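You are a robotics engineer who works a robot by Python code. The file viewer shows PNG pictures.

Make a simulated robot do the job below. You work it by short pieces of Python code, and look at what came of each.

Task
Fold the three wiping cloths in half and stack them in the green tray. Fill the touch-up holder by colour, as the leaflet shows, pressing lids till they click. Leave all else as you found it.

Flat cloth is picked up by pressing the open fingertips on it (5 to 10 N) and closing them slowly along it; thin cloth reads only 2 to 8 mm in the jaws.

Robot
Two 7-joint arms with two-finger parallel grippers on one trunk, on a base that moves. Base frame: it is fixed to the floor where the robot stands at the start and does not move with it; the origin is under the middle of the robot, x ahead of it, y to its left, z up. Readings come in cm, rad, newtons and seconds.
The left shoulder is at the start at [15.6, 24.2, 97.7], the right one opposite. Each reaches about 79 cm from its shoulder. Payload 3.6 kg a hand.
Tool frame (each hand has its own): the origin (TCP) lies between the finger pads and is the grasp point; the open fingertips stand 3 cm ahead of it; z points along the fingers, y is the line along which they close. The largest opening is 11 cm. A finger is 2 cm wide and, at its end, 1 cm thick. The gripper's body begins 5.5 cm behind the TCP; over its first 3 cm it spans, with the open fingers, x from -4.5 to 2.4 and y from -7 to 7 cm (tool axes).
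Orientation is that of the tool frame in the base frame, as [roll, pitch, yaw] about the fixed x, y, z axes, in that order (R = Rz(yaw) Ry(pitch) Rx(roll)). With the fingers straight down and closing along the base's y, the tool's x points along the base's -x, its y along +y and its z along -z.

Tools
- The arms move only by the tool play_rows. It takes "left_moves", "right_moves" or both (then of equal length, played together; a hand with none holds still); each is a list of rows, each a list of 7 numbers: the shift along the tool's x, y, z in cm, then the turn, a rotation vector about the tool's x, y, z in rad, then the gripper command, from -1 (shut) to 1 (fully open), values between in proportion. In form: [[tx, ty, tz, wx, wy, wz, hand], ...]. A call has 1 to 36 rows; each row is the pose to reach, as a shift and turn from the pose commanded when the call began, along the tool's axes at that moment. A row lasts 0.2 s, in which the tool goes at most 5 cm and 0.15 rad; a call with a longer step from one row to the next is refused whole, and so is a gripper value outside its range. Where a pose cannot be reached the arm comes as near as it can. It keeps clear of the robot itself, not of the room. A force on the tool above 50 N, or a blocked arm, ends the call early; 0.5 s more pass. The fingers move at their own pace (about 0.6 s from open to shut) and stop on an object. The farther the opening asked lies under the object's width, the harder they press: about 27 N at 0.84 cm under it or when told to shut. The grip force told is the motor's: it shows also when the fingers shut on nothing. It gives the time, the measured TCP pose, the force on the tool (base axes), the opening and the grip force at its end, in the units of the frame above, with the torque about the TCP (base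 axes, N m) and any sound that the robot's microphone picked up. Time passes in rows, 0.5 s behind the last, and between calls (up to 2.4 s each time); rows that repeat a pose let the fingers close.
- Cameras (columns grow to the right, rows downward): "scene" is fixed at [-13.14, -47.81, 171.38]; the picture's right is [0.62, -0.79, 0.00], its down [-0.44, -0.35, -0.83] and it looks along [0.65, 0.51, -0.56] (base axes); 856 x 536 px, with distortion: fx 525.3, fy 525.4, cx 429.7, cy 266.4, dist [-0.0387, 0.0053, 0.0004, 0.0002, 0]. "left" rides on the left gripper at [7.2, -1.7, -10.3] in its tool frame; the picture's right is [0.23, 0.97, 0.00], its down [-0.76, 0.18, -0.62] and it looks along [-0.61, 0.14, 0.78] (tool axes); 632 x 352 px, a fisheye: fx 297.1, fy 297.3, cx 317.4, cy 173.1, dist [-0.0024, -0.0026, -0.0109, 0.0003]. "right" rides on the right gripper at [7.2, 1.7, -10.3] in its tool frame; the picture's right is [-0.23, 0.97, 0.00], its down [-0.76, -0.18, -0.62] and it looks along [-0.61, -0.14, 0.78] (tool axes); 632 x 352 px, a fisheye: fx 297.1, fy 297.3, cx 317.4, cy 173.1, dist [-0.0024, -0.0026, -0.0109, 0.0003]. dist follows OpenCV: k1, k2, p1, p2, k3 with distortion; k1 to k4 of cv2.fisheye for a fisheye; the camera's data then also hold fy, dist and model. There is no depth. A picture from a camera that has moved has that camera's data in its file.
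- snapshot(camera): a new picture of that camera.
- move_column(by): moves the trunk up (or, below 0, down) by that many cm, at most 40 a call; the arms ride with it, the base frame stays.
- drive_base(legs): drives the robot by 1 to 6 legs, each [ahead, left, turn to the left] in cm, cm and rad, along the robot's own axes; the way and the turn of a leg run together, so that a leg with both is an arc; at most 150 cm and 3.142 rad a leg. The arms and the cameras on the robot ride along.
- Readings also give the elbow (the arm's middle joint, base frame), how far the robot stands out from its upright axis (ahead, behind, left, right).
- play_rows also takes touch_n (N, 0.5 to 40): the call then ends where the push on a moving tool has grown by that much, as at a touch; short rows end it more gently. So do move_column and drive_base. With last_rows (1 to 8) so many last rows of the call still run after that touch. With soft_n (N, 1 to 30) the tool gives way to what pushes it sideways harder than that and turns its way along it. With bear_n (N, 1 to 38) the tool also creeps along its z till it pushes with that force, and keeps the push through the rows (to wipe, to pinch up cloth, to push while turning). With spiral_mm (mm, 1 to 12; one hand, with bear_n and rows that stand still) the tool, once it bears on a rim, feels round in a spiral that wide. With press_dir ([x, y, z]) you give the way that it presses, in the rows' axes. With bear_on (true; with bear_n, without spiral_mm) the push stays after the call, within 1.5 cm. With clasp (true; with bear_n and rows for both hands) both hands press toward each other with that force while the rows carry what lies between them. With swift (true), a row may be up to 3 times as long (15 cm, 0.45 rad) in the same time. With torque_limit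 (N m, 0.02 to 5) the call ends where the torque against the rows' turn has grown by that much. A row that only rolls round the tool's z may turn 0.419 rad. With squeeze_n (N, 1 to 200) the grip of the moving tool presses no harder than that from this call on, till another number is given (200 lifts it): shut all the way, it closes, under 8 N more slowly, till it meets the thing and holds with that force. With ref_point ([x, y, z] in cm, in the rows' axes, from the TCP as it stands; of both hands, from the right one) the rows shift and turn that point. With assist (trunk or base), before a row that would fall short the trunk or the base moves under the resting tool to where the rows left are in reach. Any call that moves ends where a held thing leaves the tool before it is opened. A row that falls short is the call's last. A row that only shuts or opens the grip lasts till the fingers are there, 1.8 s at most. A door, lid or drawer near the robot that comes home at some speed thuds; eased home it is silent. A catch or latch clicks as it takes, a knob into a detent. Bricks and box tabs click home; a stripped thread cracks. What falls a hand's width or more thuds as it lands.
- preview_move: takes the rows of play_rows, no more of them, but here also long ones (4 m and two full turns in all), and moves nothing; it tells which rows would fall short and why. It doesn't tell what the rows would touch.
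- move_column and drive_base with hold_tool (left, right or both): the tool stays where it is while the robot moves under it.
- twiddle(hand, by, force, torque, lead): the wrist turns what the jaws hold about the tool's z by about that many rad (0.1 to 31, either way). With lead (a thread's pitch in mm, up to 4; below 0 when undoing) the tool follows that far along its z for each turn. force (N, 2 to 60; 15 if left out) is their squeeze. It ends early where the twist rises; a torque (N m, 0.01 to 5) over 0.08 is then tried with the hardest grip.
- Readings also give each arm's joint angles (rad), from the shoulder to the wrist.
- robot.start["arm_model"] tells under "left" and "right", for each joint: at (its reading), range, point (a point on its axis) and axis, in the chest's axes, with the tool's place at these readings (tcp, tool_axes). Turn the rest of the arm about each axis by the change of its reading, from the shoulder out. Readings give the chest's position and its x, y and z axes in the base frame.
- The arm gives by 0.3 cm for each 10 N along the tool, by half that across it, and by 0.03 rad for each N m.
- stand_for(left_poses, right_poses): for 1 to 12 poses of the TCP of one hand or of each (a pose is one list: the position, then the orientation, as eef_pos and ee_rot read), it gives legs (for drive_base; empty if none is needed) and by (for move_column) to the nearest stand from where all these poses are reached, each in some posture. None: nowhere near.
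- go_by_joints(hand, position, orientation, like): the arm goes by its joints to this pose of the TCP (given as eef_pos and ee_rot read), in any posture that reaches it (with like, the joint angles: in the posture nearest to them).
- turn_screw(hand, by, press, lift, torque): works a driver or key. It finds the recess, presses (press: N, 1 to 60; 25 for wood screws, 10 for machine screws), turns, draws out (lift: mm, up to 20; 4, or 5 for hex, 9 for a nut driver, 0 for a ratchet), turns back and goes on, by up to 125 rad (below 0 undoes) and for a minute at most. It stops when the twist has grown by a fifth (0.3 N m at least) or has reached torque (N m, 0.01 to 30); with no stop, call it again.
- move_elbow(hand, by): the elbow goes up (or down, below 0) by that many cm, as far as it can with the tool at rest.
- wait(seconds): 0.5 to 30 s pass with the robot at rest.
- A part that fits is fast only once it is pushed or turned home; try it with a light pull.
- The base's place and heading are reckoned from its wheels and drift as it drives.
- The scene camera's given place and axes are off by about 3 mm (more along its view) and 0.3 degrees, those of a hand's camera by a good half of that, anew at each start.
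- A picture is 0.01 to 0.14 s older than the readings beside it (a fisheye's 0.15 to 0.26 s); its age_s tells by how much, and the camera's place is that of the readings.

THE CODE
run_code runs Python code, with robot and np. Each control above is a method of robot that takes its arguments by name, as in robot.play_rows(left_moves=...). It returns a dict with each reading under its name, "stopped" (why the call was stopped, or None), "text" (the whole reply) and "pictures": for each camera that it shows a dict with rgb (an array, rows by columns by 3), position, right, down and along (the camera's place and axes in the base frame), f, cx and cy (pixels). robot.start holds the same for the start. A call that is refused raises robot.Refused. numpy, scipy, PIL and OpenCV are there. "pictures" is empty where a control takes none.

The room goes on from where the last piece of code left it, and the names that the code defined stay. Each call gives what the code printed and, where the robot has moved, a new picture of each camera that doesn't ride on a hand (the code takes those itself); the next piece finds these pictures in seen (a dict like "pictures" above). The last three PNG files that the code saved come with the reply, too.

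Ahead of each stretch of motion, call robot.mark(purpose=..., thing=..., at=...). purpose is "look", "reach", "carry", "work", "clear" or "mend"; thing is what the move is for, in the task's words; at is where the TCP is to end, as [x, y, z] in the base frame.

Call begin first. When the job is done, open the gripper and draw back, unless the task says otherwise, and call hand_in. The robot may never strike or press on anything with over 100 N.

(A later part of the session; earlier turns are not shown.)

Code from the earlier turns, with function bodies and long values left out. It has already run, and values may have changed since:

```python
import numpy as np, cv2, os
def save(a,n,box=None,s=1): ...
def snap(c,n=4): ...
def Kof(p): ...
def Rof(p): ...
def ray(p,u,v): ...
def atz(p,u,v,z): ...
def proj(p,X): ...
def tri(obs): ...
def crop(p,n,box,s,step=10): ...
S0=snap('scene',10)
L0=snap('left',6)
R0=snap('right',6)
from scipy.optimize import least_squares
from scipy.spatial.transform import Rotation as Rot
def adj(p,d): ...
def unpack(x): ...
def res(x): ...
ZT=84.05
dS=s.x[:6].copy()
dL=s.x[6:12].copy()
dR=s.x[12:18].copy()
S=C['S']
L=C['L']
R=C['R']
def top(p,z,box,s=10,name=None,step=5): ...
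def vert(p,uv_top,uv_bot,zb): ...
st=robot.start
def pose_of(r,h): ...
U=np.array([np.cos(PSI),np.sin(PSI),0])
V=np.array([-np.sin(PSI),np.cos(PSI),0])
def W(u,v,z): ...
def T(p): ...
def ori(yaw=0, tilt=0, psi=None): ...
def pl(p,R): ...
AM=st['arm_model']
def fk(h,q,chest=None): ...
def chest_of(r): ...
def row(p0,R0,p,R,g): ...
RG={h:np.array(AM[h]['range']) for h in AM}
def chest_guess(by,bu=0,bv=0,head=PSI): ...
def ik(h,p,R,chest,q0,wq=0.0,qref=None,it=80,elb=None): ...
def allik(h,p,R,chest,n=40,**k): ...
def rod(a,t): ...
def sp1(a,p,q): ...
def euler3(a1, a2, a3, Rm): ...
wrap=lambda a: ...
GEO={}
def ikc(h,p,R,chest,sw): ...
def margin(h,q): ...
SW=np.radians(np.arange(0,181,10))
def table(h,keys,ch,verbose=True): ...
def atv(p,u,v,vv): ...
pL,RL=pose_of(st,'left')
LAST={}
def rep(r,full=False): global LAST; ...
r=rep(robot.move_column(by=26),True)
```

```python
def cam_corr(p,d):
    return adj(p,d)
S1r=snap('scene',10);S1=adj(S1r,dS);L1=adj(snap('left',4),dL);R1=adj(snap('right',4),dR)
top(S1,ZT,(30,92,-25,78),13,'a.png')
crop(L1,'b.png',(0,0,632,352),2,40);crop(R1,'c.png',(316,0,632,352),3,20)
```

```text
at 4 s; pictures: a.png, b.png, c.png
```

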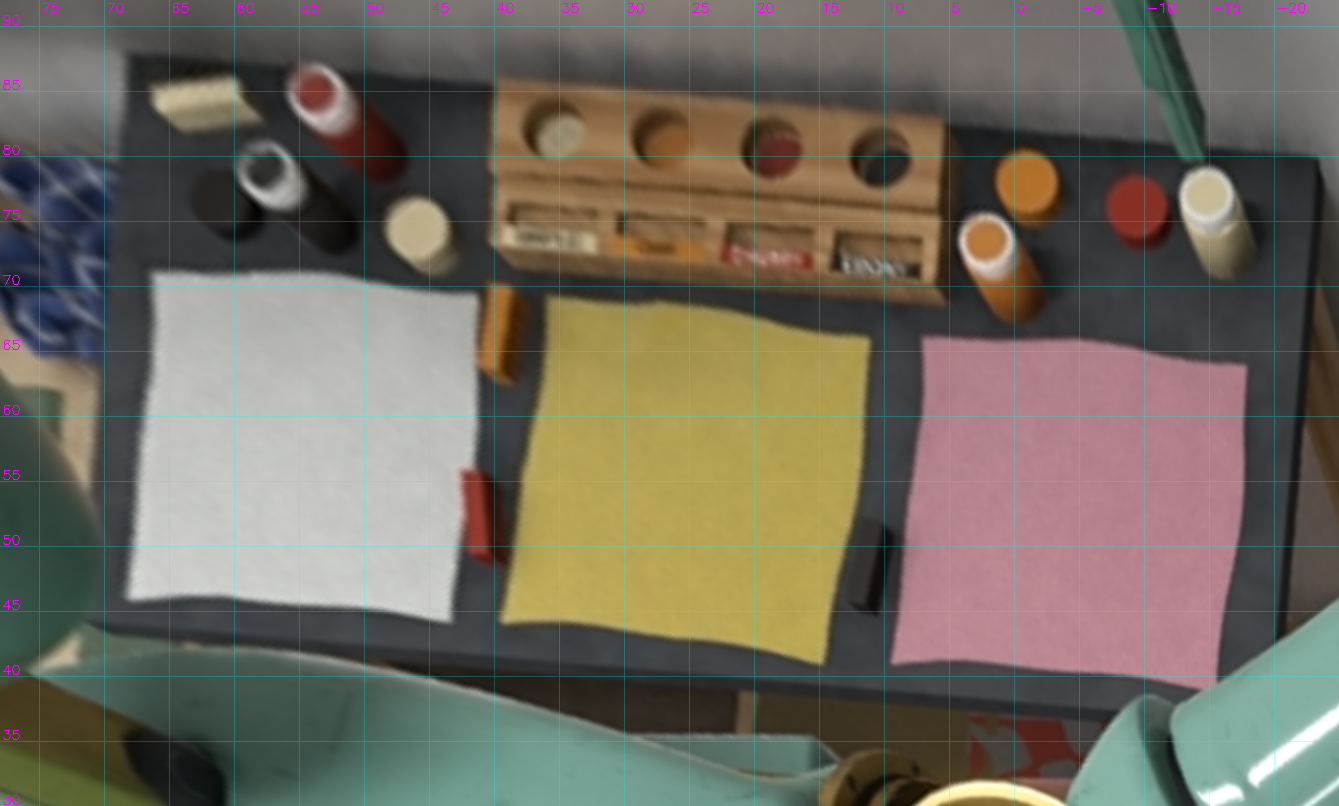

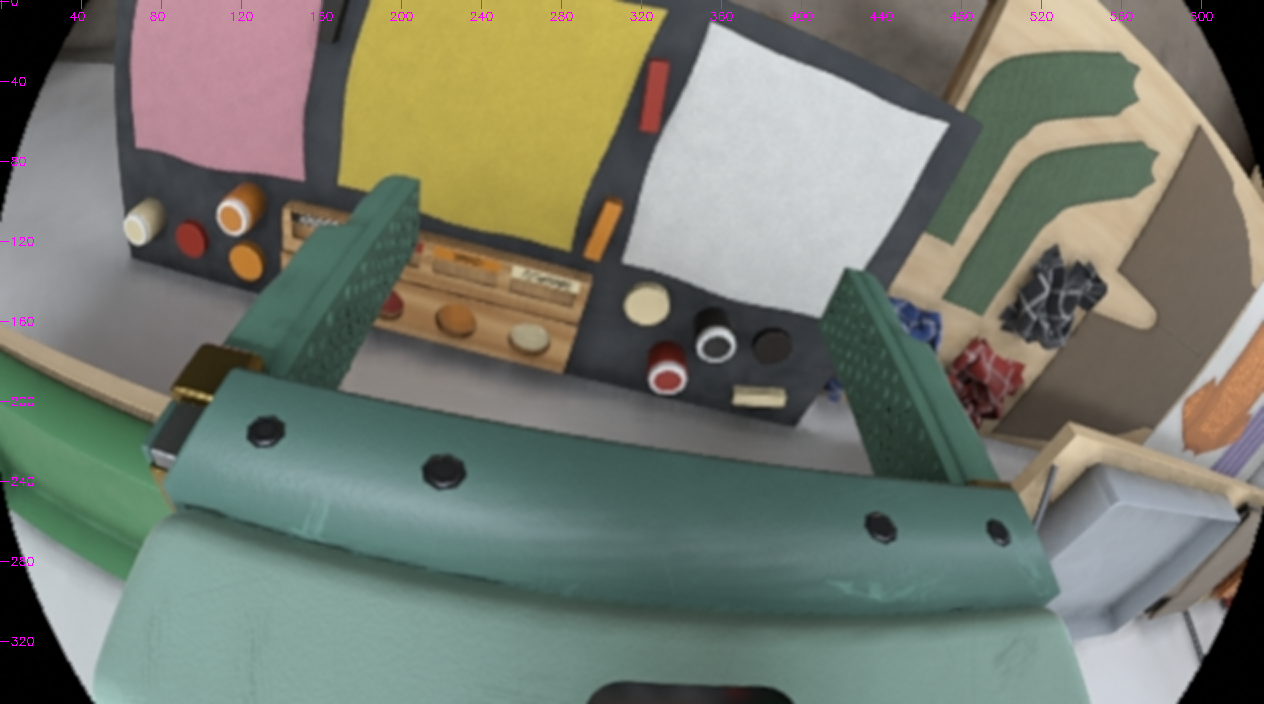

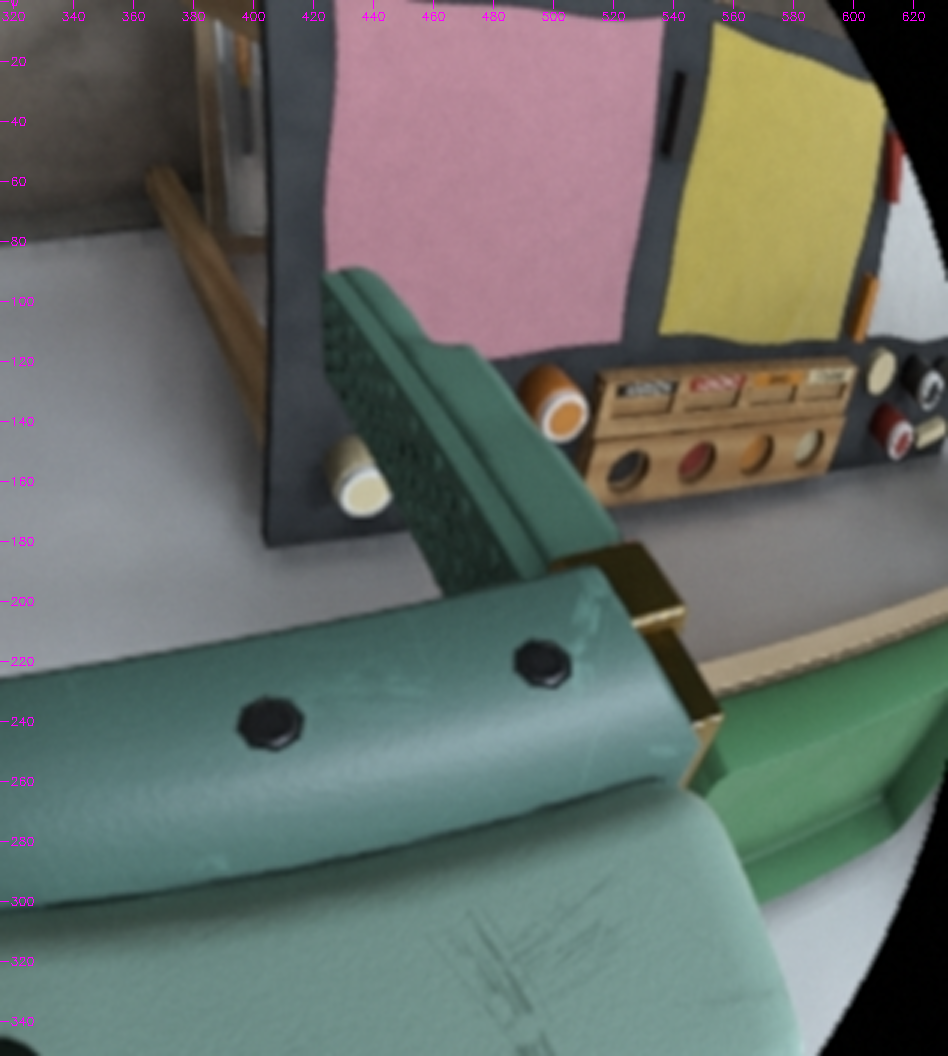

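```python
crop(L1,'a.png',(50,80,210,160),8,10);crop(L1,'b.png',(200,90,420,220),6,10);crop(R1,'c.png',(420,100,632,310),6,10)
print('tray FL',tri([(S,459,158.5),(R1,613,277.5)]),'NR',tri([(S,523,238),(R1,557,258)]))
```

```text
tray FL (array([ 83.48,  17.84, 122.55]), [array([ 0.1, -0.1]), array([ 0. , -0.1])]) NR (array([ 59.35, -12.77, 123.63]), [array([-0.1,  0.1]), array([-0.1,  0.2])])
at 4 s; pictures: a.png, b.png, c.png
```

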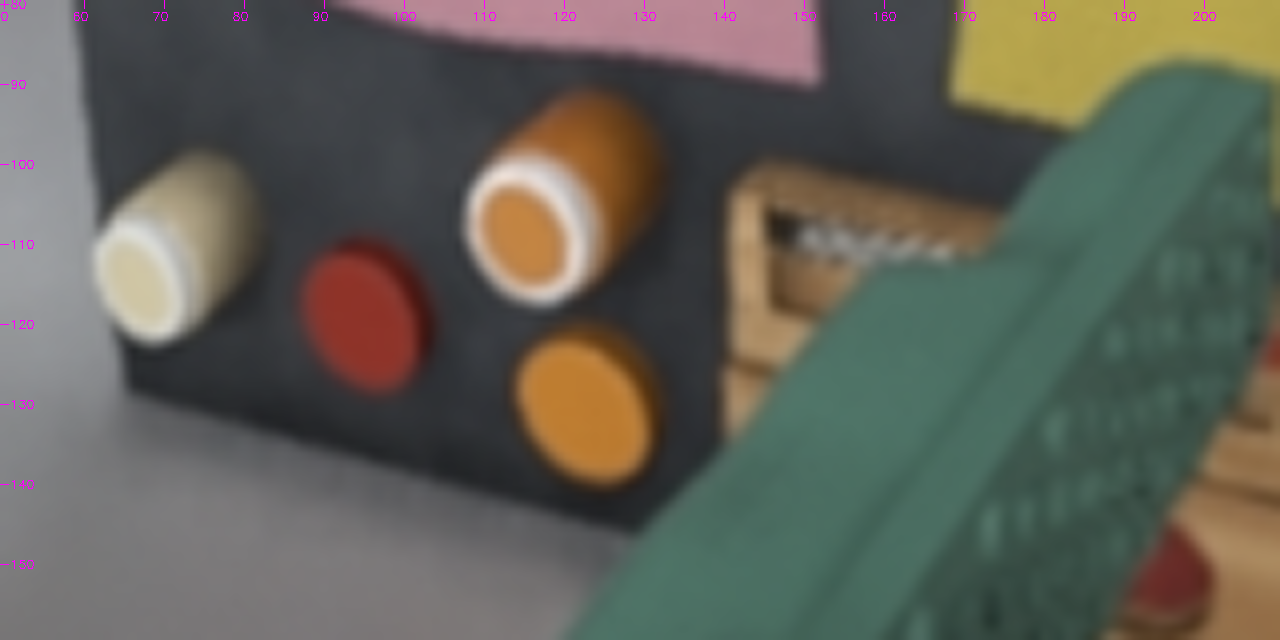

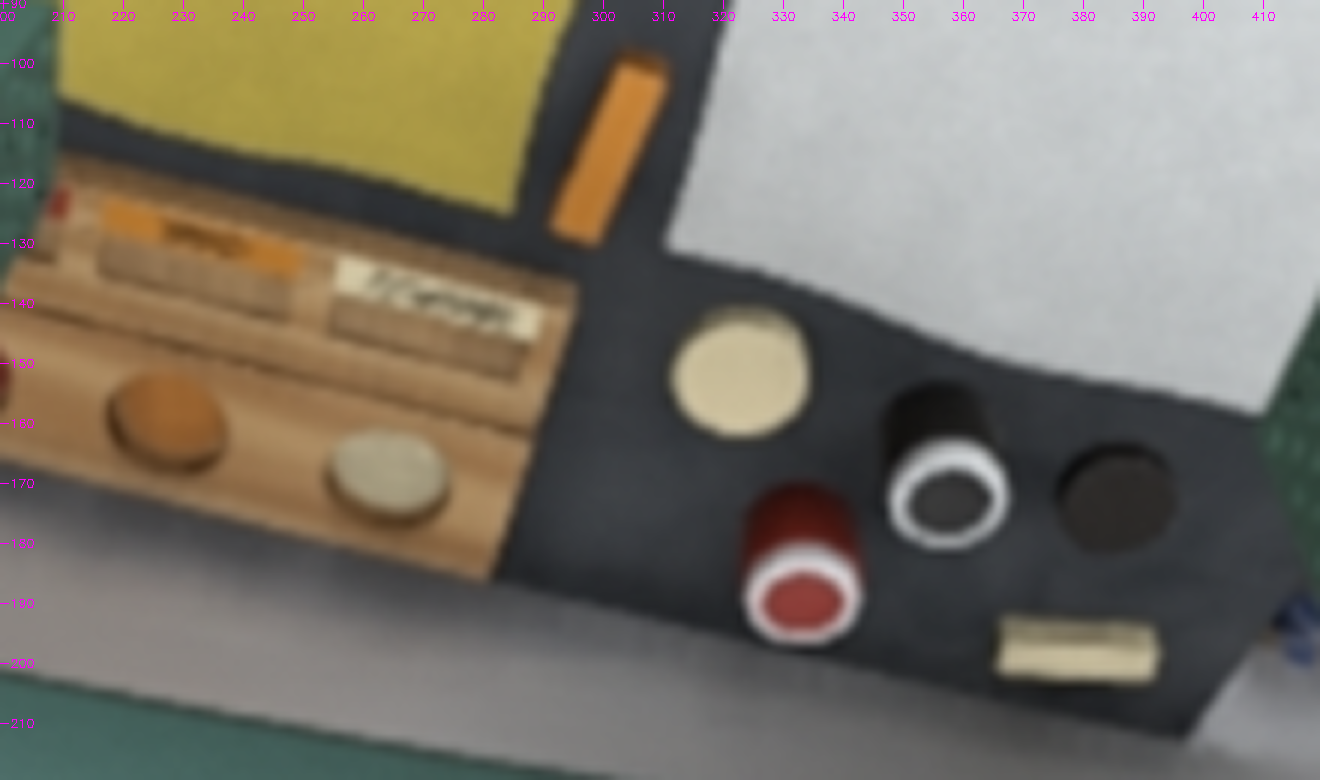

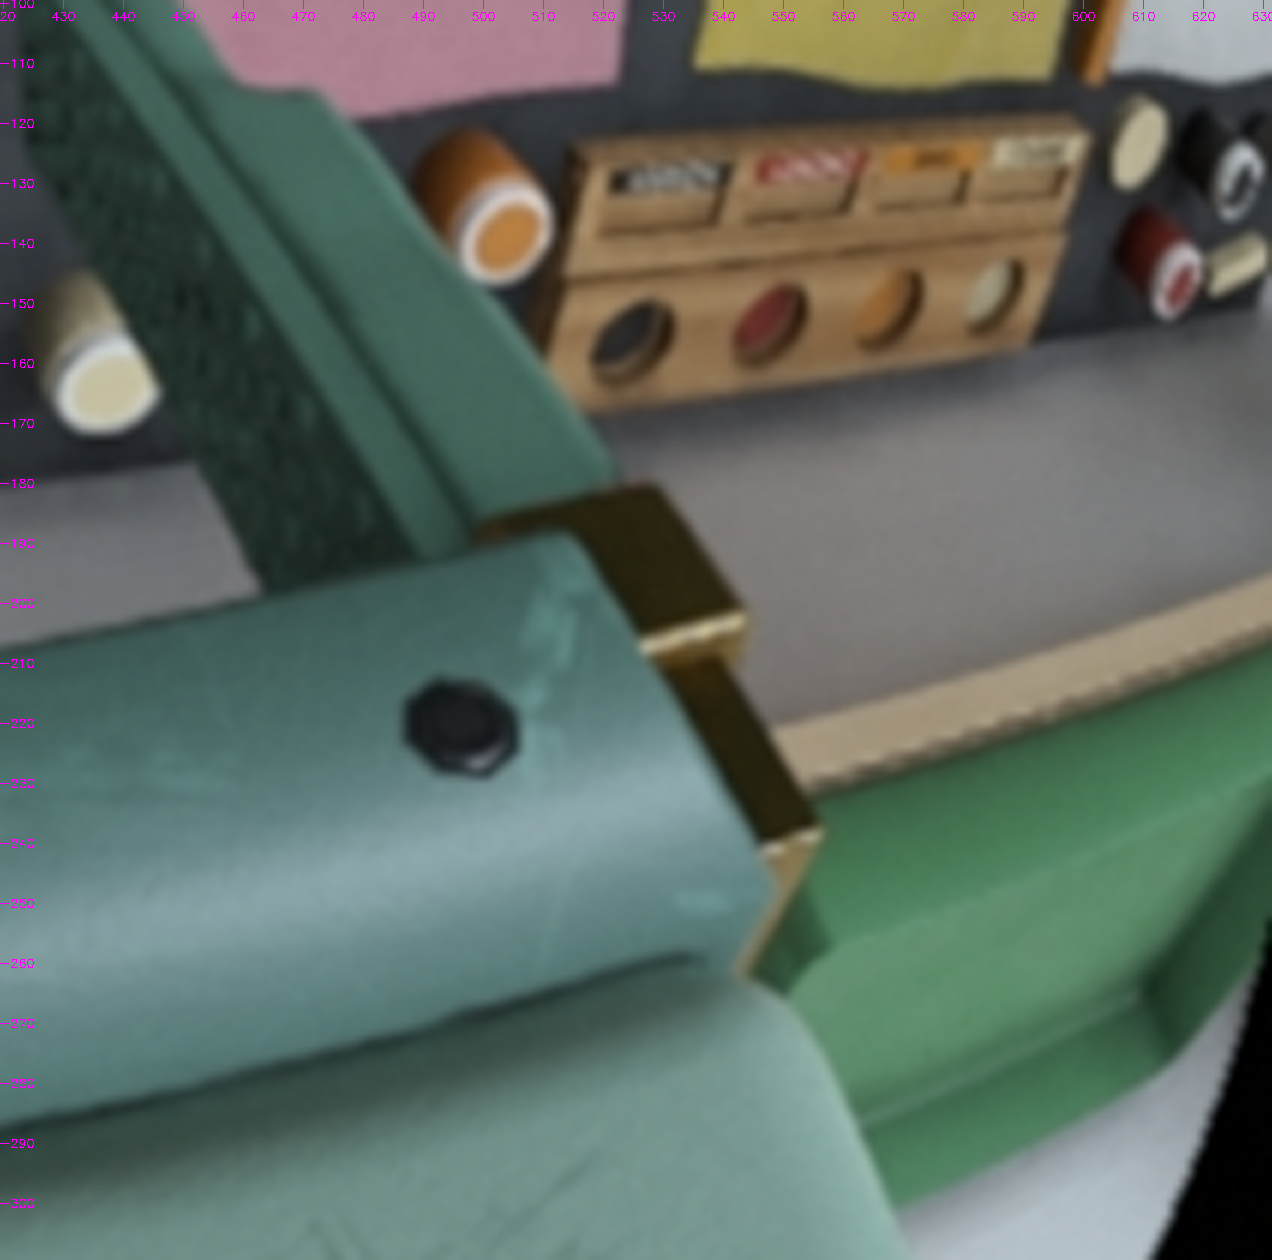

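```python
def unadj(p,d):
    q=dict(p);R_=Rof(p)@Rot.from_rotvec(d[3:]).as_matrix()
    q['position']=np.array(p['position'])-d[:3];q['right'],q['down'],q['along']=R_;return q
L1r=unadj(L1,dL);R1r=unadj(R1,dR)
def corner(p,uv,w=4):
    g=p['rgb'].astype(np.float32).max(2)
    c=np.array([[uv]],np.float32)
    try: cv2.cornerSubPix(g,c,(w,w),(-1,-1),(3,40,0.001))
    except Exception: return None
    return tuple(c[0,0].astype(float))
CL={'pink':[(39.88,13.01),(39.92,-12.06),(65.14,-12.26),(65.24,12.89)],'yellow':[(40.45,43.11),(39.24,18.33),(64.75,16.86),(65.79,41.89)],'white':[(39.66,71.94),(40.12,46.82),(65.42,47.08),(65.0,72.1)]}
cams={'S':S1r,'S0':S0,'L':L0,'R':R0,'L1':L1r,'R1':R1r}
camsA={'S':S1,'S0':S,'L':L,'R':R,'L1':L1,'R1':R1}
vis={'pink':[['S','R1'],['S0','R'],['S','L1'],['S','L','R','L1','R1']],'yellow':[['S','L','L1'],['S','R1'],['S','R','L1','R1'],['S','L1','R1']],'white':[['S0','L','L1'],['S','L','L1'],['S','L1'],['S','L1']]}
pts=[]
for c in CL:
    for i,(u,v) in enumerate(CL[c]):
        o={}
        for k in vis[c][i]:
            uv=proj(camsA[k],W(u,v,ZT+.1))[0];q=corner(cams[k],uv,3)
            if q and np.hypot(*(np.array(q)-uv))<3.5: o[k]=q
        pts.append((c+str(i),0.1,o))
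pts+=[('tNL',0,{'S':(218,283.5),'L':(573,131),'L1':(491,62.5)}),
('tNR',0,{'S':(469.8,486.3),'R':(473.5,5)}),
('tFL',0,{'S':(338,226.5),'L1':(397.5,213)}),
('lid_o',None,{'S':(502,327.0),'L':(59.3,211),'L1':(122.4,131)}),
('lid_r',None,{'S':(528,345.5),'L1':(94.5,119.5)}),
('lid_c',None,{'S':(358,268),'L1':(322.6,152.5),'R1':(609.5,123.5)}),
('lid_k',None,{'S':(327.7,248),'L1':(385.5,173.3)}),
('pot_o',None,{'S':(481.6,331.6),'L':(40.2,193.6),'R':(566.8,227.7),'L1':(114.6,108.6),'R1':(503.6,138.8)}),
('pot_c',None,{'S':(549.2,352.6),'L1':(67.0,114.7),'R1':(437.2,164.2)}),
('pot_r',None,{'S':(363.6,244.3),'L1':(333.3,189.7),'R1':(616,146.7)}),
('pot_k',None,{'S':(341.2,248),'L1':(357.4,173)}),
('hole_c',None,{'S':(402,269.2),'L1':(264.2,169.2),'R1':(585.4,148.7)}),
('hole_o',None,{'S':(423,280.7),'L1':(227.3,159.6),'R1':(567.6,151)}),
('hole_r',None,{'S':(445.5,292.8),'R':(601.7,227.5),'R1':(547.7,153.4)}),
('hole_k',None,{'S':(469.2,306),'R':(579,235.7),'R1':(524.6,156.3)}),
('hFL',None,{'S':(399.3,258),'L1':(281.3,186.5),'R1':(590.6,157.3)}),
('trayFL',None,{'S':(459,158.7),'R1':(614.5,277)}),
('trayFLb',None,{'S':(458.5,172),'R1':(610.5,264.3)}),
('trayNR',None,{'S':(523,237.8),'R1':(557.5,258)}),
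]
def mount(p,m,a):
    # m: mount error in camera axes; a: pose error in base axes
    Rm=Rof(p);return adj(p,np.r_[Rm.T@m[:3],Rm.T@m[3:]]+a)
def unpack(x):
    dS_=x[:6];mL=x[6:12];mR=x[12:18];a=x[18:42].reshape(4,6)
    C={'S':adj(S1r,dS_),'S0':adj(S0,dS_),'L':mount(L0,mL,a[0]),'L1':mount(L1r,mL,a[1]),'R':mount(R0,mR,a[2]),'R1':mount(R1r,mR,a[3])}
    return C,x[42],x[43:].reshape(-1,3)
sig=np.r_[[.3]*3,[.005]*3,[.17]*3,[.003]*3,[.17]*3,[.003]*3,([.25]*3+[.003]*3)*4]
def res(x):
    C,z,X=unpack(x);r=[]
    for (n,h,o),Y in zip(pts,X):
        for k,uv in o.items(): r+=list((proj(C[k],Y)[0]-uv)/0.5)
        if h is not None: r.append((Y[2]-z-h)/0.05)
    return np.r_[r,x[:42]/sig]
X0=[tri([(camsA[k],*uv) for k,uv in o.items()])[0] if len(o)>1 else atz(camsA[list(o)[0]],*list(o.values())[0],ZT) for n,h,o in pts]
s=least_squares(res,np.r_[np.zeros(42),84,np.ravel(X0)],loss='soft_l1');C,zt,X=unpack(s.x)
np.set_printoptions(precision=4);print(s.cost,zt,'\n',s.x[:42].reshape(-1,6));np.set_printoptions(precision=2)
MAP={}
for (n,h,o),Y in zip(pts,X): MAP[n]=Y;print(n,T(Y),{k:(proj(C[k],Y)[0]-uv).round(1).tolist() for k,uv in o.items()})
```

```text
17.25331211728465 84.1763739669253 
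 [[ 0.5228 -0.0674 -0.0366 -0.0051  0.0006 -0.0068]
 [ 0.1006 -0.0584  0.0177  0.0008  0.0008  0.0001]
 [-0.0672  0.0217 -0.0632 -0.0024  0.0018  0.0037]
 [-0.0348  0.0149  0.0112  0.0004 -0.0003 -0.0003]
 [-0.0779  0.1908 -0.1317  0.0001  0.0012  0.0007]
 [-0.0988 -0.0496  0.0932  0.0007 -0.0008 -0.    ]
 [ 0.0201 -0.0755  0.0439  0.0018 -0.002  -0.0009]]
pink0 [40.   12.86 84.28] {'S': [-0.1, -0.2], 'R1': [-0.3, -0.0]}
pink1 [ 40.01 -12.06  84.28] {'S0': [-0.2, -0.1], 'R': [-0.1, 0.0]}
pink2 [ 65.17 -12.3   84.27] {'S': [0.0, -0.2], 'L1': [-0.1, -0.1]}
pink3 [65.16 12.58 84.27] {'S': [0.2, -0.1], 'L': [0.1, -0.1], 'R': [0.1, 0.0], 'L1': [-0.1, 0.1], 'R1': [-0.0, -0.2]}
yellow0 [40.57 42.89 84.28] {'S': [0.2, -0.1], 'L': [0.0, -0.1], 'L1': [0.0, 0.0]}
yellow1 [39.52 18.1  84.28] {'S': [-0.1, -0.2], 'R1': [-0.2, -0.0]}
yellow2 [64.65 16.67 84.29] {'S': [-0.2, -0.1], 'R': [-0.4, 0.2], 'L1': [0.3, -0.2], 'R1': [-0.3, -0.2]}
yellow3 [65.71 41.5  84.28] {'S': [0.1, -0.0], 'L1': [0.0, 0.0], 'R1': [-0.1, -0.1]}
white0 [39.76 71.56 84.28] {'S0': [-0.0, 0.0], 'L': [-0.2, -0.1], 'L1': [0.2, 0.1]}
white1 [40.23 46.66 84.28] {'S': [0.2, 0.1], 'L': [-0.0, -0.1], 'L1': [0.2, 0.1]}
white2 [65.4  46.77 84.26] {'S': [-0.2, -1.8], 'L1': [-0.2, -0.1]}
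white3 [64.88 71.81 84.28] {'S': [-0.1, 0.0], 'L1': [-0.1, 0.1]}
tNL [38.16 75.12 84.17] {'S': [-0.1, -0.1], 'L': [0.2, 0.3], 'L1': [-0.3, -0.4]}
tNR [ 37.97 -16.34  84.17] {'S': [0.2, -0.2], 'R': [0.0, -0.1]}
tFL [81.52 75.32 84.18] {'S': [0.1, -0.1], 'L1': [0.0, -0.1]}
lid_o [76.6   5.05 85.3 ] {'S': [-0.0, 0.1], 'L': [0.3, 0.4], 'L1': [-0.3, -0.4]}
lid_r [75.58 -3.39 85.19] {'S': [0.0, -0.0], 'L1': [0.0, -0.0]}
lid_c [68.85 50.5  85.52] {'S': [-0.2, 0.2], 'L1': [-0.0, -0.0], 'R1': [0.0, 0.3]}
lid_k [69.74 65.51 85.48] {'S': [0.1, -0.1], 'L1': [0.0, -0.1]}
pot_o [68.97  5.61 88.41] {'S': [0.3, 0.1], 'L': [-0.3, -0.1], 'R': [0.1, 0.0], 'L1': [0.5, 0.2], 'R1': [0.0, -0.1]}
pot_c [ 73.82 -10.05  88.38] {'S': [0.6, 0.1], 'L1': [-0.1, 0.3], 'R1': [0.5, -0.4]}
pot_r [75.29 55.07 88.6 ] {'S': [-0.1, 0.3], 'L1': [-0.0, 0.1], 'R1': [0.1, 0.2]}
pot_k [69.25 58.08 88.87] {'S': [-0.1, 0.1], 'L1': [-0.1, 0.1]}
hole_c [76.16 39.85 86.5 ] {'S': [-0.1, 0.0], 'L1': [-0.0, 0.1], 'R1': [-0.0, -0.0]}
hole_o [76.21 31.66 86.43] {'S': [0.0, 0.3], 'L1': [-0.0, 0.2], 'R1': [0.2, -0.1]}
hole_r [76.41 23.64 86.32] {'S': [-0.1, 0.3], 'R': [0.1, 0.0], 'R1': [0.0, 0.3]}
hole_k [76.51 15.51 86.22] {'S': [0.1, 0.3], 'R': [0.1, -0.1], 'R1': [0.1, 0.3]}
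hFL [79.69 44.51 86.54] {'S': [-0.0, -0.1], 'L1': [0.0, -0.1], 'R1': [-0.0, 0.1]}
trayFL [ 80.47  23.98 123.13] {'S': [0.1, -0.1], 'R1': [0.0, -0.1]}
trayFLb [ 79.24  23.08 120.38] {'S': [-0.2, 0.2], 'R1': [-0.1, 0.3]}
trayNR [ 60.34  -7.56 123.67] {'S': [-0.1, 0.1], 'R1': [-0.0, 0.1]}
at 4 s; pictures: none, as the robot has not moved
```

```python
ZT=84.18;dS=s.x[:6].copy();mL=s.x[6:12].copy();mR=s.x[12:18].copy();CAM0=C
S1=C['S']
def look(c,n=3):
    p=snap(c,n)
    return adj(p,dS) if c=='scene' else mount(p,mL if c=='left' else mR,np.zeros(6))
SH_U,SH_Z0,SH_Z1=60.3,117.3,119.5
def bodypts(h,q,ch):
    t,Rt,pts,axs=fk(h,q,ch);out=[]
    for f in np.linspace(0,1,6): out.append((pts[3]*(1-f)+pts[5]*f,5.5 if f in(0,1) else 4.5))
    for x in(-4.5,2.4):
        for y in(-7,7):
            for z in(-5.5,-10): out.append((t+Rt@[x,y,z],0))
    for y in (-6.5,6.5): out.append((t+Rt@[0,y,3],0))
    out.append((t+Rt@[8.3,-1.7 if h=='left' else 1.7,-11.8],2.2));out.append((t+Rt@[0,0,-13],4.5))
    return out
def shelfdist(h,q,ch):
    d=1e9
    for p,r_ in bodypts(h,q,ch):
        u,v,z=p@U,p@V,p[2]
        d=min(d,np.linalg.norm([max(SH_U-u,0),max(-17-v,0),max(SH_Z0-z,z-123.5,0)])-r_,81.3-u-r_)
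    return d
def pick(h,p,R,ch,sw,br=-1,show=False):
    qs=[q for q in ikc(h,p,R,ch,np.radians(sw)) if abs(q[1])<1.57 and np.sign(q[5])==br]
    return qs[0] if qs else None
ch=chest_of(LAST)
TG={'left':(np.array([47.5,-4.5,101]),ori(-np.pi/2,0,0)),'right':(np.array([47.5,-24.5,101]),ori(np.pi/2,0,0))}
QT={}
for h in TG:
    q0=np.array(LAST[h+'_joint angles']);q1=pick(h,*TG[h],ch,80);QT[h]=q1;print(h,q0,q1)
    for f in np.linspace(0,1,9):
        q=q0+(q1-q0)*f;t,Rt,pp,_=fk(h,q,ch);print('  ',T(t),Rt[:,2],T(pp[3]),round(shelfdist(h,q,ch),1))
```

```text
left [-0.35  2.39  0.51  1.54  2.86 -1.81  0.91] [ 1.5   0.03 -1.47  1.32  2.03 -1.98  0.36]
   [ 42.97  40.72 125.69] [ 0.01 -0.   -1.  ] [ 14.22  45.88 144.53] 14.6
   [ 37.88  52.58 123.12] [ 0.09 -0.11 -0.99] [  7.35  51.65 139.5 ] 17.9
   [ 33.93  57.93 115.06] [ 0.11 -0.26 -0.96] [  3.61  55.06 131.39] 20.6
   [ 34.    55.96 105.03] [ 0.07 -0.43 -0.9 ] [  4.14  55.82 122.28] 21.2
   [37.86 47.66 97.09] [-0.03 -0.55 -0.83] [  8.84  53.86 114.52] 17.8
   [43.04 35.31 93.58] [-0.16 -0.58 -0.8 ] [ 16.34  49.34 110.03] 11.9
   [46.88 21.74 94.28] [-0.26 -0.47 -0.84] [ 24.52  42.67 109.72] 6.1
   [48.21  9.4  97.35] [-0.23 -0.26 -0.94] [ 31.11  34.44 113.25] 2.9
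   [ 47.71  -0.31 100.99] [ 0.  0. -1.] [ 34.39  25.38 119.21] 7.1
right [ 2.16  1.14 -1.49  1.84 -2.37  2.72  2.78] [ 1.37  0.84 -1.31  1.79  2.06 -2.03  0.02]
   [ 42.03 -31.3  126.12] [-0.   -0.01 -1.  ] [ 23.86 -49.35 131.88] 17.9
   [ 44.12 -24.21 124.35] [ 0.03  0.29 -0.96] [ 25.36 -48.62 130.91] 13.7
   [ 44.87 -14.78 126.4 ] [ 0.02  0.71 -0.7 ] [ 26.78 -47.86 129.71] 9.1
   [ 47.33  -8.37 132.49] [ 0.1   0.97 -0.22] [ 28.08 -47.08 128.27] 11.1
   [ 54.34  -7.83 136.77] [0.41 0.9  0.17] [ 29.21 -46.28 126.6 ] 6.7
   [ 62.81 -11.35 132.61] [0.79 0.61 0.12] [ 30.16 -45.46 124.74] 3.2
   [ 65.63 -15.26 120.42] [ 0.88  0.32 -0.34] [ 30.89 -44.63 122.71] 0.1
   [ 59.65 -17.92 107.73] [ 0.54  0.14 -0.83] [ 31.39 -43.8  120.53] 1.8
   [ 49.47 -20.24 101.  ] [-0. -0. -1.] [ 31.62 -42.95 118.23] 5.8
at 4 s; pictures: none, as the robot has not moved
```

```python
def simj(h,q0,q1,ch,n=17):
    ds=[];dev=0;t0_=fk(h,q0,ch)[0];t1_=fk(h,q1,ch)[0];zmin=1e9
    for f in np.linspace(0,1,n):
        q=q0+(q1-q0)*f;ds.append(shelfdist(h,q,ch));t=fk(h,q,ch)[0];d=t1_-t0_;a=np.clip((t-t0_)@d/(d@d),0,1);dev=max(dev,np.linalg.norm(t-t0_-a*d));zmin=min(zmin,t[2])
    return round(min(ds),1),round(dev,1),round(zmin,1)
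for h,ps in [('left',[(43,0,101),(42,3,102),(44,5,104)]),('right',[(42,-26,101),(40,-28,103),(38,-30,105),(40,-34,105),(36,-34,108),(42,-38,105)])]:
    for p in ps:
        for sw in (60,80,100):
            q1=pick(h,np.array(p,float),TG[h][1],ch,sw)
            if q1 is None: continue
            print(h,p,sw,q1,round(margin(h,q1),2),simj(h,np.array(LAST[h+'_joint angles']),q1,ch))
```

```text
left (43, 0, 101) 60 [ 1.23  0.16 -1.18  1.67  2.08 -2.44  0.71] 0.43 (np.float64(8.0), np.float64(28.4), np.float64(93.7))
left (43, 0, 101) 80 [ 1.48  0.22 -1.47  1.67  2.05 -2.01  0.53] 0.62 (np.float64(7.4), np.float64(26.2), np.float64(96.0))
left (43, 0, 101) 100 [ 1.73  0.21 -1.77  1.67  2.1  -1.65  0.38] 0.61 (np.float64(6.9), np.float64(24.0), np.float64(98.3))
left (42, 3, 102) 60 [ 1.22  0.25 -1.15  1.79  2.17 -2.51  0.79] 0.35 (np.float64(9.5), np.float64(26.9), np.float64(95.6))
left (42, 3, 102) 80 [ 1.48  0.32 -1.45  1.79  2.09 -2.05  0.57] 0.72 (np.float64(8.9), np.float64(24.9), np.float64(97.7))
left (42, 3, 102) 100 [ 1.75  0.31 -1.77  1.79  2.11 -1.66  0.4 ] 0.71 (np.float64(8.6), np.float64(22.8), np.float64(99.9))
left (44, 5, 104) 60 [ 1.25  0.28 -1.1   1.75  2.25 -2.57  0.77] 0.29 (np.float64(8.3), np.float64(26.2), np.float64(97.4))
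left (44, 5, 104) 80 [ 1.51  0.36 -1.42  1.75  2.15 -2.09  0.51] 0.71 (np.float64(8.2), np.float64(24.2), np.float64(99.3))
left (44, 5, 104) 100 [ 1.79  0.36 -1.75  1.75  2.17 -1.7   0.32] 0.69 (np.float64(7.9), np.float64(22.4), np.float64(101.3))
right (42, -26, 101) 60 [ 0.9   0.82 -0.73  2.03  2.23 -2.57  0.38] 0.29 (np.float64(1.2), np.float64(28.7), np.float64(101.0))
right (42, -26, 101) 80 [ 1.29  0.98 -1.24  2.03  2.07 -2.05  0.12] 0.48 (np.float64(0.8), np.float64(26.8), np.float64(101.0))
right (42, -26, 101) 100 [ 1.81  0.99 -1.88  2.03  2.04 -1.63 -0.05] 0.48 (np.float64(0.0), np.float64(26.3), np.float64(101.0))
right (40, -28, 103) 60 [ 0.86  0.89 -0.64  2.11  2.39 -2.68  0.48] 0.19 (np.float64(1.6), np.float64(27.9), np.float64(103.0))
right (40, -28, 103) 80 [ 1.28  1.08 -1.18  2.11  2.15 -2.1   0.14] 0.4 (np.float64(1.6), np.float64(25.7), np.float64(103.0))
right (40, -28, 103) 100 [ 1.91  1.08 -1.93  2.11  2.09 -1.66 -0.06] 0.4 (np.float64(0.5), np.float64(25.2), np.float64(103.0))
right (38, -30, 105) 60 [ 0.82  0.96 -0.53  2.18  2.57 -2.79  0.58] 0.07 (np.float64(2.6), np.float64(27.5), np.float64(105.0))
right (38, -30, 105) 80 [ 1.27  1.17 -1.11  2.18  2.24 -2.14  0.14] 0.33 (np.float64(2.9), np.float64(24.8), np.float64(105.0))
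right (38, -30, 105) 100 [ 2.05  1.17 -2.02  2.18  2.15 -1.69 -0.08] 0.33 (np.float64(3.0), np.float64(24.0), np.float64(105.0))
right (40, -34, 105) 60 [ 0.78  1.   -0.46  2.07  2.49 -2.74  0.36] 0.12 (np.float64(0.4), np.float64(26.7), np.float64(105.0))
right (40, -34, 105) 80 [ 1.23  1.22 -1.06  2.07  2.22 -2.13 -0.03] 0.45 (np.float64(1.0), np.float64(23.8), np.float64(105.0))
right (40, -34, 105) 100 [ 2.09  1.22 -2.07  2.07  2.16 -1.69 -0.25] 0.45 (np.float64(1.5), np.float64(22.8), np.float64(105.0))
right (36, -34, 108) 60 [ 0.73  1.07 -0.34  2.22  2.88 -3.01  0.72] -0.14 (np.float64(3.2), np.float64(26.9), np.float64(108.0))
right (36, -34, 108) 80 [ 1.24  1.32 -0.99  2.22  2.36 -2.2   0.08] 0.3 (np.float64(3.4), np.float64(23.5), np.float64(108.0))
right (36, -34, 108) 100 [ 2.43  1.29 -2.32  2.22  2.25 -1.74 -0.19] 0.25 (np.float64(4.8), np.float64(22.5), np.float64(108.0))
right (42, -38, 105) 60 [ 0.78  1.03 -0.42  1.93  2.4  -2.68  0.15] 0.18 (np.float64(4.8), np.float64(26.5), np.float64(105.0))
right (42, -38, 105) 80 [ 1.22  1.24 -1.04  1.93  2.2  -2.12 -0.19] 0.58 (np.float64(4.4), np.float64(23.5), np.float64(105.0))
right (42, -38, 105) 100 [ 2.1   1.24 -2.09  1.93  2.18 -1.7  -0.4 ] 0.47 (np.float64(1.7), np.float64(22.3), np.float64(105.0))
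at 4 s; pictures: none, as the robot has not moved
```

```python
import itertools
def search(h,grid,sws,tilts=(0,)):
    q0=np.array(LAST[h+'_joint angles']);out=[]
    for p in grid:
        for sw in sws:
          for tl in tilts:
            R_=ori(-np.pi/2 if h=='left' else np.pi/2,tl,0)
            q1=pick(h,np.array(p,float),R_,ch,sw)
            if q1 is None or margin(h,q1)<.2: continue
            c,dv,zm=simj(h,q0,q1,ch,11);out.append((float(dv),float(c),float(zm),p,sw,tl,q1))
    return out
oL=search('left',itertools.product((43,46),(5,12,20,28),(102,108)),(80,100,115))
for o in sorted([o for o in oL if o[0]<20.5],key=lambda o:o[3][1])[:12]: print(o)
oR=search('right',itertools.product((30,36,42),(-36,-26,-16,-6),(96,104,114)),(80,100,120))
for o in sorted([o for o in oR if o[1]>4],key=lambda o:o[0])[:12]: print(o)
```

```text
(19.3, 7.2, 105.9, (43, 5, 108), 115, 0, array([ 2.06,  0.32, -1.95,  1.79,  2.33, -1.5 ,  0.22]))
(20.3, 5.8, 104.7, (46, 5, 108), 115, 0, array([ 2.04,  0.29, -1.95,  1.66,  2.36, -1.53,  0.13]))
(20.3, 9.4, 105.4, (43, 12, 108), 100, 0, array([ 1.89,  0.58, -1.74,  1.91,  2.27, -1.76,  0.28]))
(19.2, 8.9, 106.3, (43, 12, 108), 115, 0, array([ 2.12,  0.52, -2.03,  1.91,  2.3 , -1.48,  0.11]))
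(20.1, 7.1, 105.3, (46, 12, 108), 115, 0, array([ 2.09,  0.48, -2.02,  1.78,  2.33, -1.5 ,  0.03]))
(19.8, 10.8, 106.1, (43, 20, 108), 115, 0, array([ 2.21,  0.73, -2.16,  1.99,  2.29, -1.47, -0.06]))
(20.3, 11.8, 105.5, (43, 28, 108), 115, 0, array([ 2.34,  0.9 , -2.33,  1.99,  2.29, -1.47, -0.27]))
(19.4, 4.2, 96.0, (36, -36, 96), 100, 0, array([ 1.65,  1.36, -1.88,  2.14,  1.84, -1.55, -0.3 ]))
(20.4, 4.1, 104.0, (36, -36, 104), 100, 0, array([ 2.3 ,  1.35, -2.31,  2.19,  2.11, -1.67, -0.27]))
(25.2, 8.4, 114.0, (36, -36, 114), 80, 0, array([ 1.65,  1.36, -1.23,  2.15,  2.6 , -2.32,  0.1 ]))
(25.5, 6.0, 114.0, (42, -36, 114), 100, 0, array([ 2.41,  1.16, -2.19,  1.92,  2.45, -1.88, -0.3 ]))
(26.9, 6.1, 114.0, (42, -36, 114), 80, 0, array([ 1.68,  1.2 , -1.3 ,  1.92,  2.53, -2.32,  0.01]))
(27.2, 11.5, 96.0, (30, -6, 96), 120, 0, array([ 1.95,  0.24, -2.17,  2.23,  1.78, -1.15,  0.68]))
(27.2, 7.2, 96.0, (36, -16, 96), 120, 0, array([ 2.  ,  0.59, -2.29,  2.19,  1.81, -1.16,  0.27]))
(27.7, 9.1, 96.0, (36, -6, 96), 120, 0, array([ 1.94,  0.27, -2.17,  2.03,  1.9 , -1.17,  0.42]))
(28.2, 10.7, 96.0, (30, -6, 96), 100, 0, array([ 1.67,  0.38, -1.91,  2.23,  1.81, -1.55,  0.76]))
(28.2, 13.3, 104.0, (30, -6, 104), 120, 0, array([ 2.13,  0.32, -2.03,  2.28,  2.08, -1.26,  0.6 ]))
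(28.4, 5.6, 104.0, (36, -16, 104), 120, 0, array([ 2.21,  0.63, -2.23,  2.24,  2.09, -1.26,  0.2 ]))
(28.4, 7.6, 104.0, (36, -6, 104), 120, 0, array([ 2.1 ,  0.33, -2.06,  2.08,  2.15, -1.29,  0.38]))
at 4 s; pictures: none, as the robot has not moved
```

```python
from scipy.optimize import minimize
h='right';q0=np.array(LAST['right_joint angles']);pRt=np.array([42,-24,106.]);q1=pick(h,pRt,TG[h][1],ch,95)
def simraw(q0,q1,n=7):
    a0=fk(h,q0,ch)[0];a1=fk(h,q1,ch)[0];d=a1-a0;cl=1e9;dev=0
    for f in np.linspace(0,1,n):
        q=q0+(q1-q0)*f;t=fk(h,q,ch)[0];a=np.clip((t-a0)@d/(d@d),0,1);dev=max(dev,np.linalg.norm(t-a0-a*d));cl=min(cl,shelfdist(h,q,ch))
    return cl,dev
best=[]
for f in (0.35,0.45,0.55):
  for d1,d2,d3,d4 in itertools.product((-.5,-.25,0),(0,.15),(0,.3),(0,.2)):
    qm=q0+(q1-q0)*f+np.r_[d1,d2,d3,d4,0,0,0]
    a=simraw(q0,qm);b=simraw(qm,q1)
    best.append((round(min(a[0],b[0]),1),round(max(a[1],b[1]),1),f,(d1,d2,d3,d4),T(fk(h,qm,ch)[0]),qm))
for b in sorted(best,key=lambda b:-b[0])[:14]: print(b)
print(q0,q1)
```

```text
(np.float64(4.3), np.float64(9.2), 0.55, (-0.5, 0.15, 0, 0), array([ 53.92, -13.93, 113.31]), array([ 1.47,  1.19, -1.62,  1.95,  0.15,  0.22,  1.29]))
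(np.float64(3.6), np.float64(9.6), 0.55, (-0.5, 0, 0, 0.2), array([ 43.64,  -2.79, 115.4 ]), array([ 1.47,  1.04, -1.62,  2.15,  0.15,  0.22,  1.29]))
(np.float64(3.6), np.float64(9.0), 0.55, (-0.5, 0.15, 0, 0.2), array([ 46.3 ,  -8.54, 114.96]), array([ 1.47,  1.19, -1.62,  2.15,  0.15,  0.22,  1.29]))
(np.float64(2.6), np.float64(17.7), 0.35, (0, 0, 0.3, 0), array([ 38.7 ,  -9.71, 141.16]), array([ 2.04,  1.07, -1.27,  1.91, -0.77,  1.13,  1.83]))
(np.float64(2.5), np.float64(17.4), 0.35, (0, 0.15, 0.3, 0), array([ 40.35, -15.09, 141.61]), array([ 2.04,  1.22, -1.27,  1.91, -0.77,  1.13,  1.83]))
(np.float64(2.3), np.float64(19.9), 0.35, (0, 0, 0.3, 0.2), array([ 32.05,  -7.29, 136.96]), array([ 2.04,  1.07, -1.27,  2.11, -0.77,  1.13,  1.83]))
(np.float64(2.3), np.float64(19.2), 0.35, (0, 0.15, 0.3, 0.2), array([ 34.1 , -11.55, 137.61]), array([ 2.04,  1.22, -1.27,  2.11, -0.77,  1.13,  1.83]))
(np.float64(2.3), np.float64(13.5), 0.55, (0, 0.15, 0.3, 0), array([ 47.93, -15.08, 149.9 ]), array([ 1.97,  1.19, -1.32,  1.95,  0.15,  0.22,  1.29]))
(np.float64(2.2), np.float64(10.9), 0.55, (-0.25, 0.15, 0.3, 0), array([ 52.99, -14.64, 139.01]), array([ 1.72,  1.19, -1.32,  1.95,  0.15,  0.22,  1.29]))
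(np.float64(2.2), np.float64(10.6), 0.55, (0, 0.15, 0, 0), array([ 53.43, -13.97, 137.12]), array([ 1.97,  1.19, -1.62,  1.95,  0.15,  0.22,  1.29]))
(np.float64(1.9), np.float64(15.3), 0.35, (0, 0.15, 0, 0), array([ 43.99, -14.91, 131.11]), array([ 2.04,  1.22, -1.57,  1.91, -0.77,  1.13,  1.83]))
(np.float64(1.9), np.float64(13.9), 0.45, (-0.25, 0.15, 0.3, 0), array([ 47.09, -13.31, 137.83]), array([ 1.76,  1.2 , -1.29,  1.93, -0.31,  0.68,  1.56]))
(np.float64(1.8), np.float64(14.2), 0.45, (-0.5, 0, 0, 0.2), array([ 37.71,  -3.7 , 116.69]), array([ 1.51,  1.05, -1.59,  2.13, -0.31,  0.68,  1.56]))
(np.float64(1.8), np.float64(16.3), 0.45, (0, 0.15, 0.3, 0), array([ 42.49, -13.71, 147.33]), array([ 2.01,  1.2 , -1.29,  1.93, -0.31,  0.68,  1.56]))
[ 2.16  1.14 -1.49  1.84 -2.37  2.72  2.78] [ 1.82  0.95 -1.72  2.04  2.2  -1.82  0.08]
at 4 s; pictures: none, as the robot has not moved
```

```python
oR=search('right',itertools.product((33,36,39),(-44,-41,-38,-35),(94,98)),(85,95,105))
for o in sorted([o for o in oR if o[0]<19.6],key=lambda o:-o[1])[:16]: print(o)
```

```text
(16.7, 7.8, 98.0, (33, -44, 98), 95, 0, array([-0.76,  1.51,  0.64,  2.12,  1.93, -1.68, -0.55]))
(16.4, 7.1, 98.0, (33, -41, 98), 95, 0, array([ 0.06,  1.53, -0.2 ,  2.18,  1.91, -1.68, -0.43]))
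(17.7, 6.8, 94.0, (33, -41, 94), 95, 0, array([ 0.19,  1.46, -0.42,  2.14,  1.78, -1.62, -0.46]))
(17.2, 6.5, 98.0, (33, -41, 98), 85, 0, array([-0.06,  1.38,  0.01,  2.18,  1.94, -1.9 , -0.37]))
(19.2, 6.0, 98.0, (33, -35, 98), 95, 0, array([ 1.37,  1.44, -1.52,  2.28,  1.88, -1.69, -0.19]))
(17.9, 5.9, 98.0, (33, -44, 98), 85, 0, array([-0.28,  1.37,  0.25,  2.12,  1.95, -1.89, -0.48]))
(19.0, 5.7, 98.0, (36, -41, 98), 85, 0, array([ 0.42,  1.38, -0.45,  2.08,  1.95, -1.89, -0.38]))
(17.9, 5.6, 94.0, (33, -44, 94), 95, 0, array([-0.23,  1.46,  0.02,  2.07,  1.8 , -1.61, -0.58]))
(19.0, 5.5, 94.0, (36, -44, 94), 105, 0, array([ 1.89,  1.47, -2.18,  1.97,  1.84, -1.42, -0.64]))
(18.1, 5.4, 94.0, (33, -38, 94), 95, 0, array([ 0.67,  1.44, -0.92,  2.19,  1.76, -1.62, -0.34]))
(19.4, 5.2, 98.0, (36, -44, 98), 85, 0, array([ 0.21,  1.39, -0.22,  2.02,  1.96, -1.88, -0.49]))
(19.0, 5.2, 94.0, (36, -41, 94), 105, 0, array([ 1.84,  1.42, -2.15,  2.04,  1.81, -1.42, -0.52]))
(19.4, 5.1, 94.0, (36, -41, 94), 95, 0, array([ 0.84,  1.42, -1.05,  2.04,  1.81, -1.61, -0.48]))
(18.5, 5.0, 94.0, (33, -41, 94), 85, 0, array([-0.03,  1.32, -0.11,  2.14,  1.8 , -1.82, -0.42]))
(18.8, 4.7, 98.0, (36, -44, 98), 95, 0, array([ 0.88,  1.51, -0.99,  2.02,  1.95, -1.68, -0.56]))
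(17.6, 4.6, 98.0, (33, -38, 98), 95, 0, array([ 1.06,  1.5 , -1.2 ,  2.24,  1.9 , -1.68, -0.31]))
at 4 s; pictures: none, as the robot has not moved
```

```python
def gj(h,p,R_,q):
    return robot.go_by_joints(hand=h,position=[float(x) for x in p],orientation=[float(x) for x in R_.as_euler('xyz')],like=[float(x) for x in q])
robot.mark(purpose='reach',thing='pink wiping cloth',at=W(52.6,-9.2,87).tolist())
p=np.array([33.5,-35.5,98]);q=pick('right',p,TG['right'][1],ch,92);print(q,simj('right',q0,q,ch))
r=rep(gj('right',p,TG['right'][1],q))
robot.mark(purpose='reach',thing='pink wiping cloth',at=W(52.6,9.8,87).tolist())
p=np.array([43,5,108.]);q=pick('left',p,TG['left'][1],ch,115)
r=rep(gj('left',p,TG['left'][1],q),True)
R2=look('right');L2=look('left');save(R2,'r.png',s=2);save(L2,'l.png',s=2)
```

```text
[ 1.05  1.42 -1.18  2.26  1.9  -1.75 -0.2 ] (np.float64(5.0), np.float64(19.1), np.float64(98.0))
t 8.9 stopped: None
  left uvz [ 43.03  40.76 125.71] F [0.5, -0.2, 0.0] w 11.01 g 0.1 q [-0.35  2.39  0.51  1.54  2.86 -1.81  0.9 ] elb [ 14.25  45.83 144.59]
  right uvz [ 36.5  -32.4   97.99] F [-0.3, -0.1, 0.1] w 11.01 g 0.1 q [ 1.04  1.42 -1.17  2.26  1.89 -1.75 -0.2 ] elb [ 16.84 -53.33 121.01]
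t 13.3 stopped: None
  left uvz [ 42.44   8.77 107.96] F [-0.2, 0.1, 0.0] w 11.01 g 0.0 q [ 2.04  0.33 -1.92  1.79  2.32 -1.52  0.23] elb [ 31.39  34.59 134.3 ]
  right uvz [ 36.51 -32.43  97.96] F [0.0, 0.1, 0.2] w 11.01 g 0.0 q [ 1.04  1.42 -1.17  2.26  1.89 -1.75 -0.2 ] elb [ 16.84 -53.33 121.01]
   {'robot x, y, heading': [-0.24, 0.17, 0.002], 'stands out': [50.0, 29.0, 38.0, 62.0], 'chest position': [3.65, -0.01, 124.57], 'chest axes': [[0.995, 0.0, -0.1002], [0.0, 1.0, 0.0001], [0.1002, -0.0001, 0.995]], 'trunk travel left (down, up)': [-35.8, 40.5]}
at 13 s; pictures: scene, r.png, l.png
```

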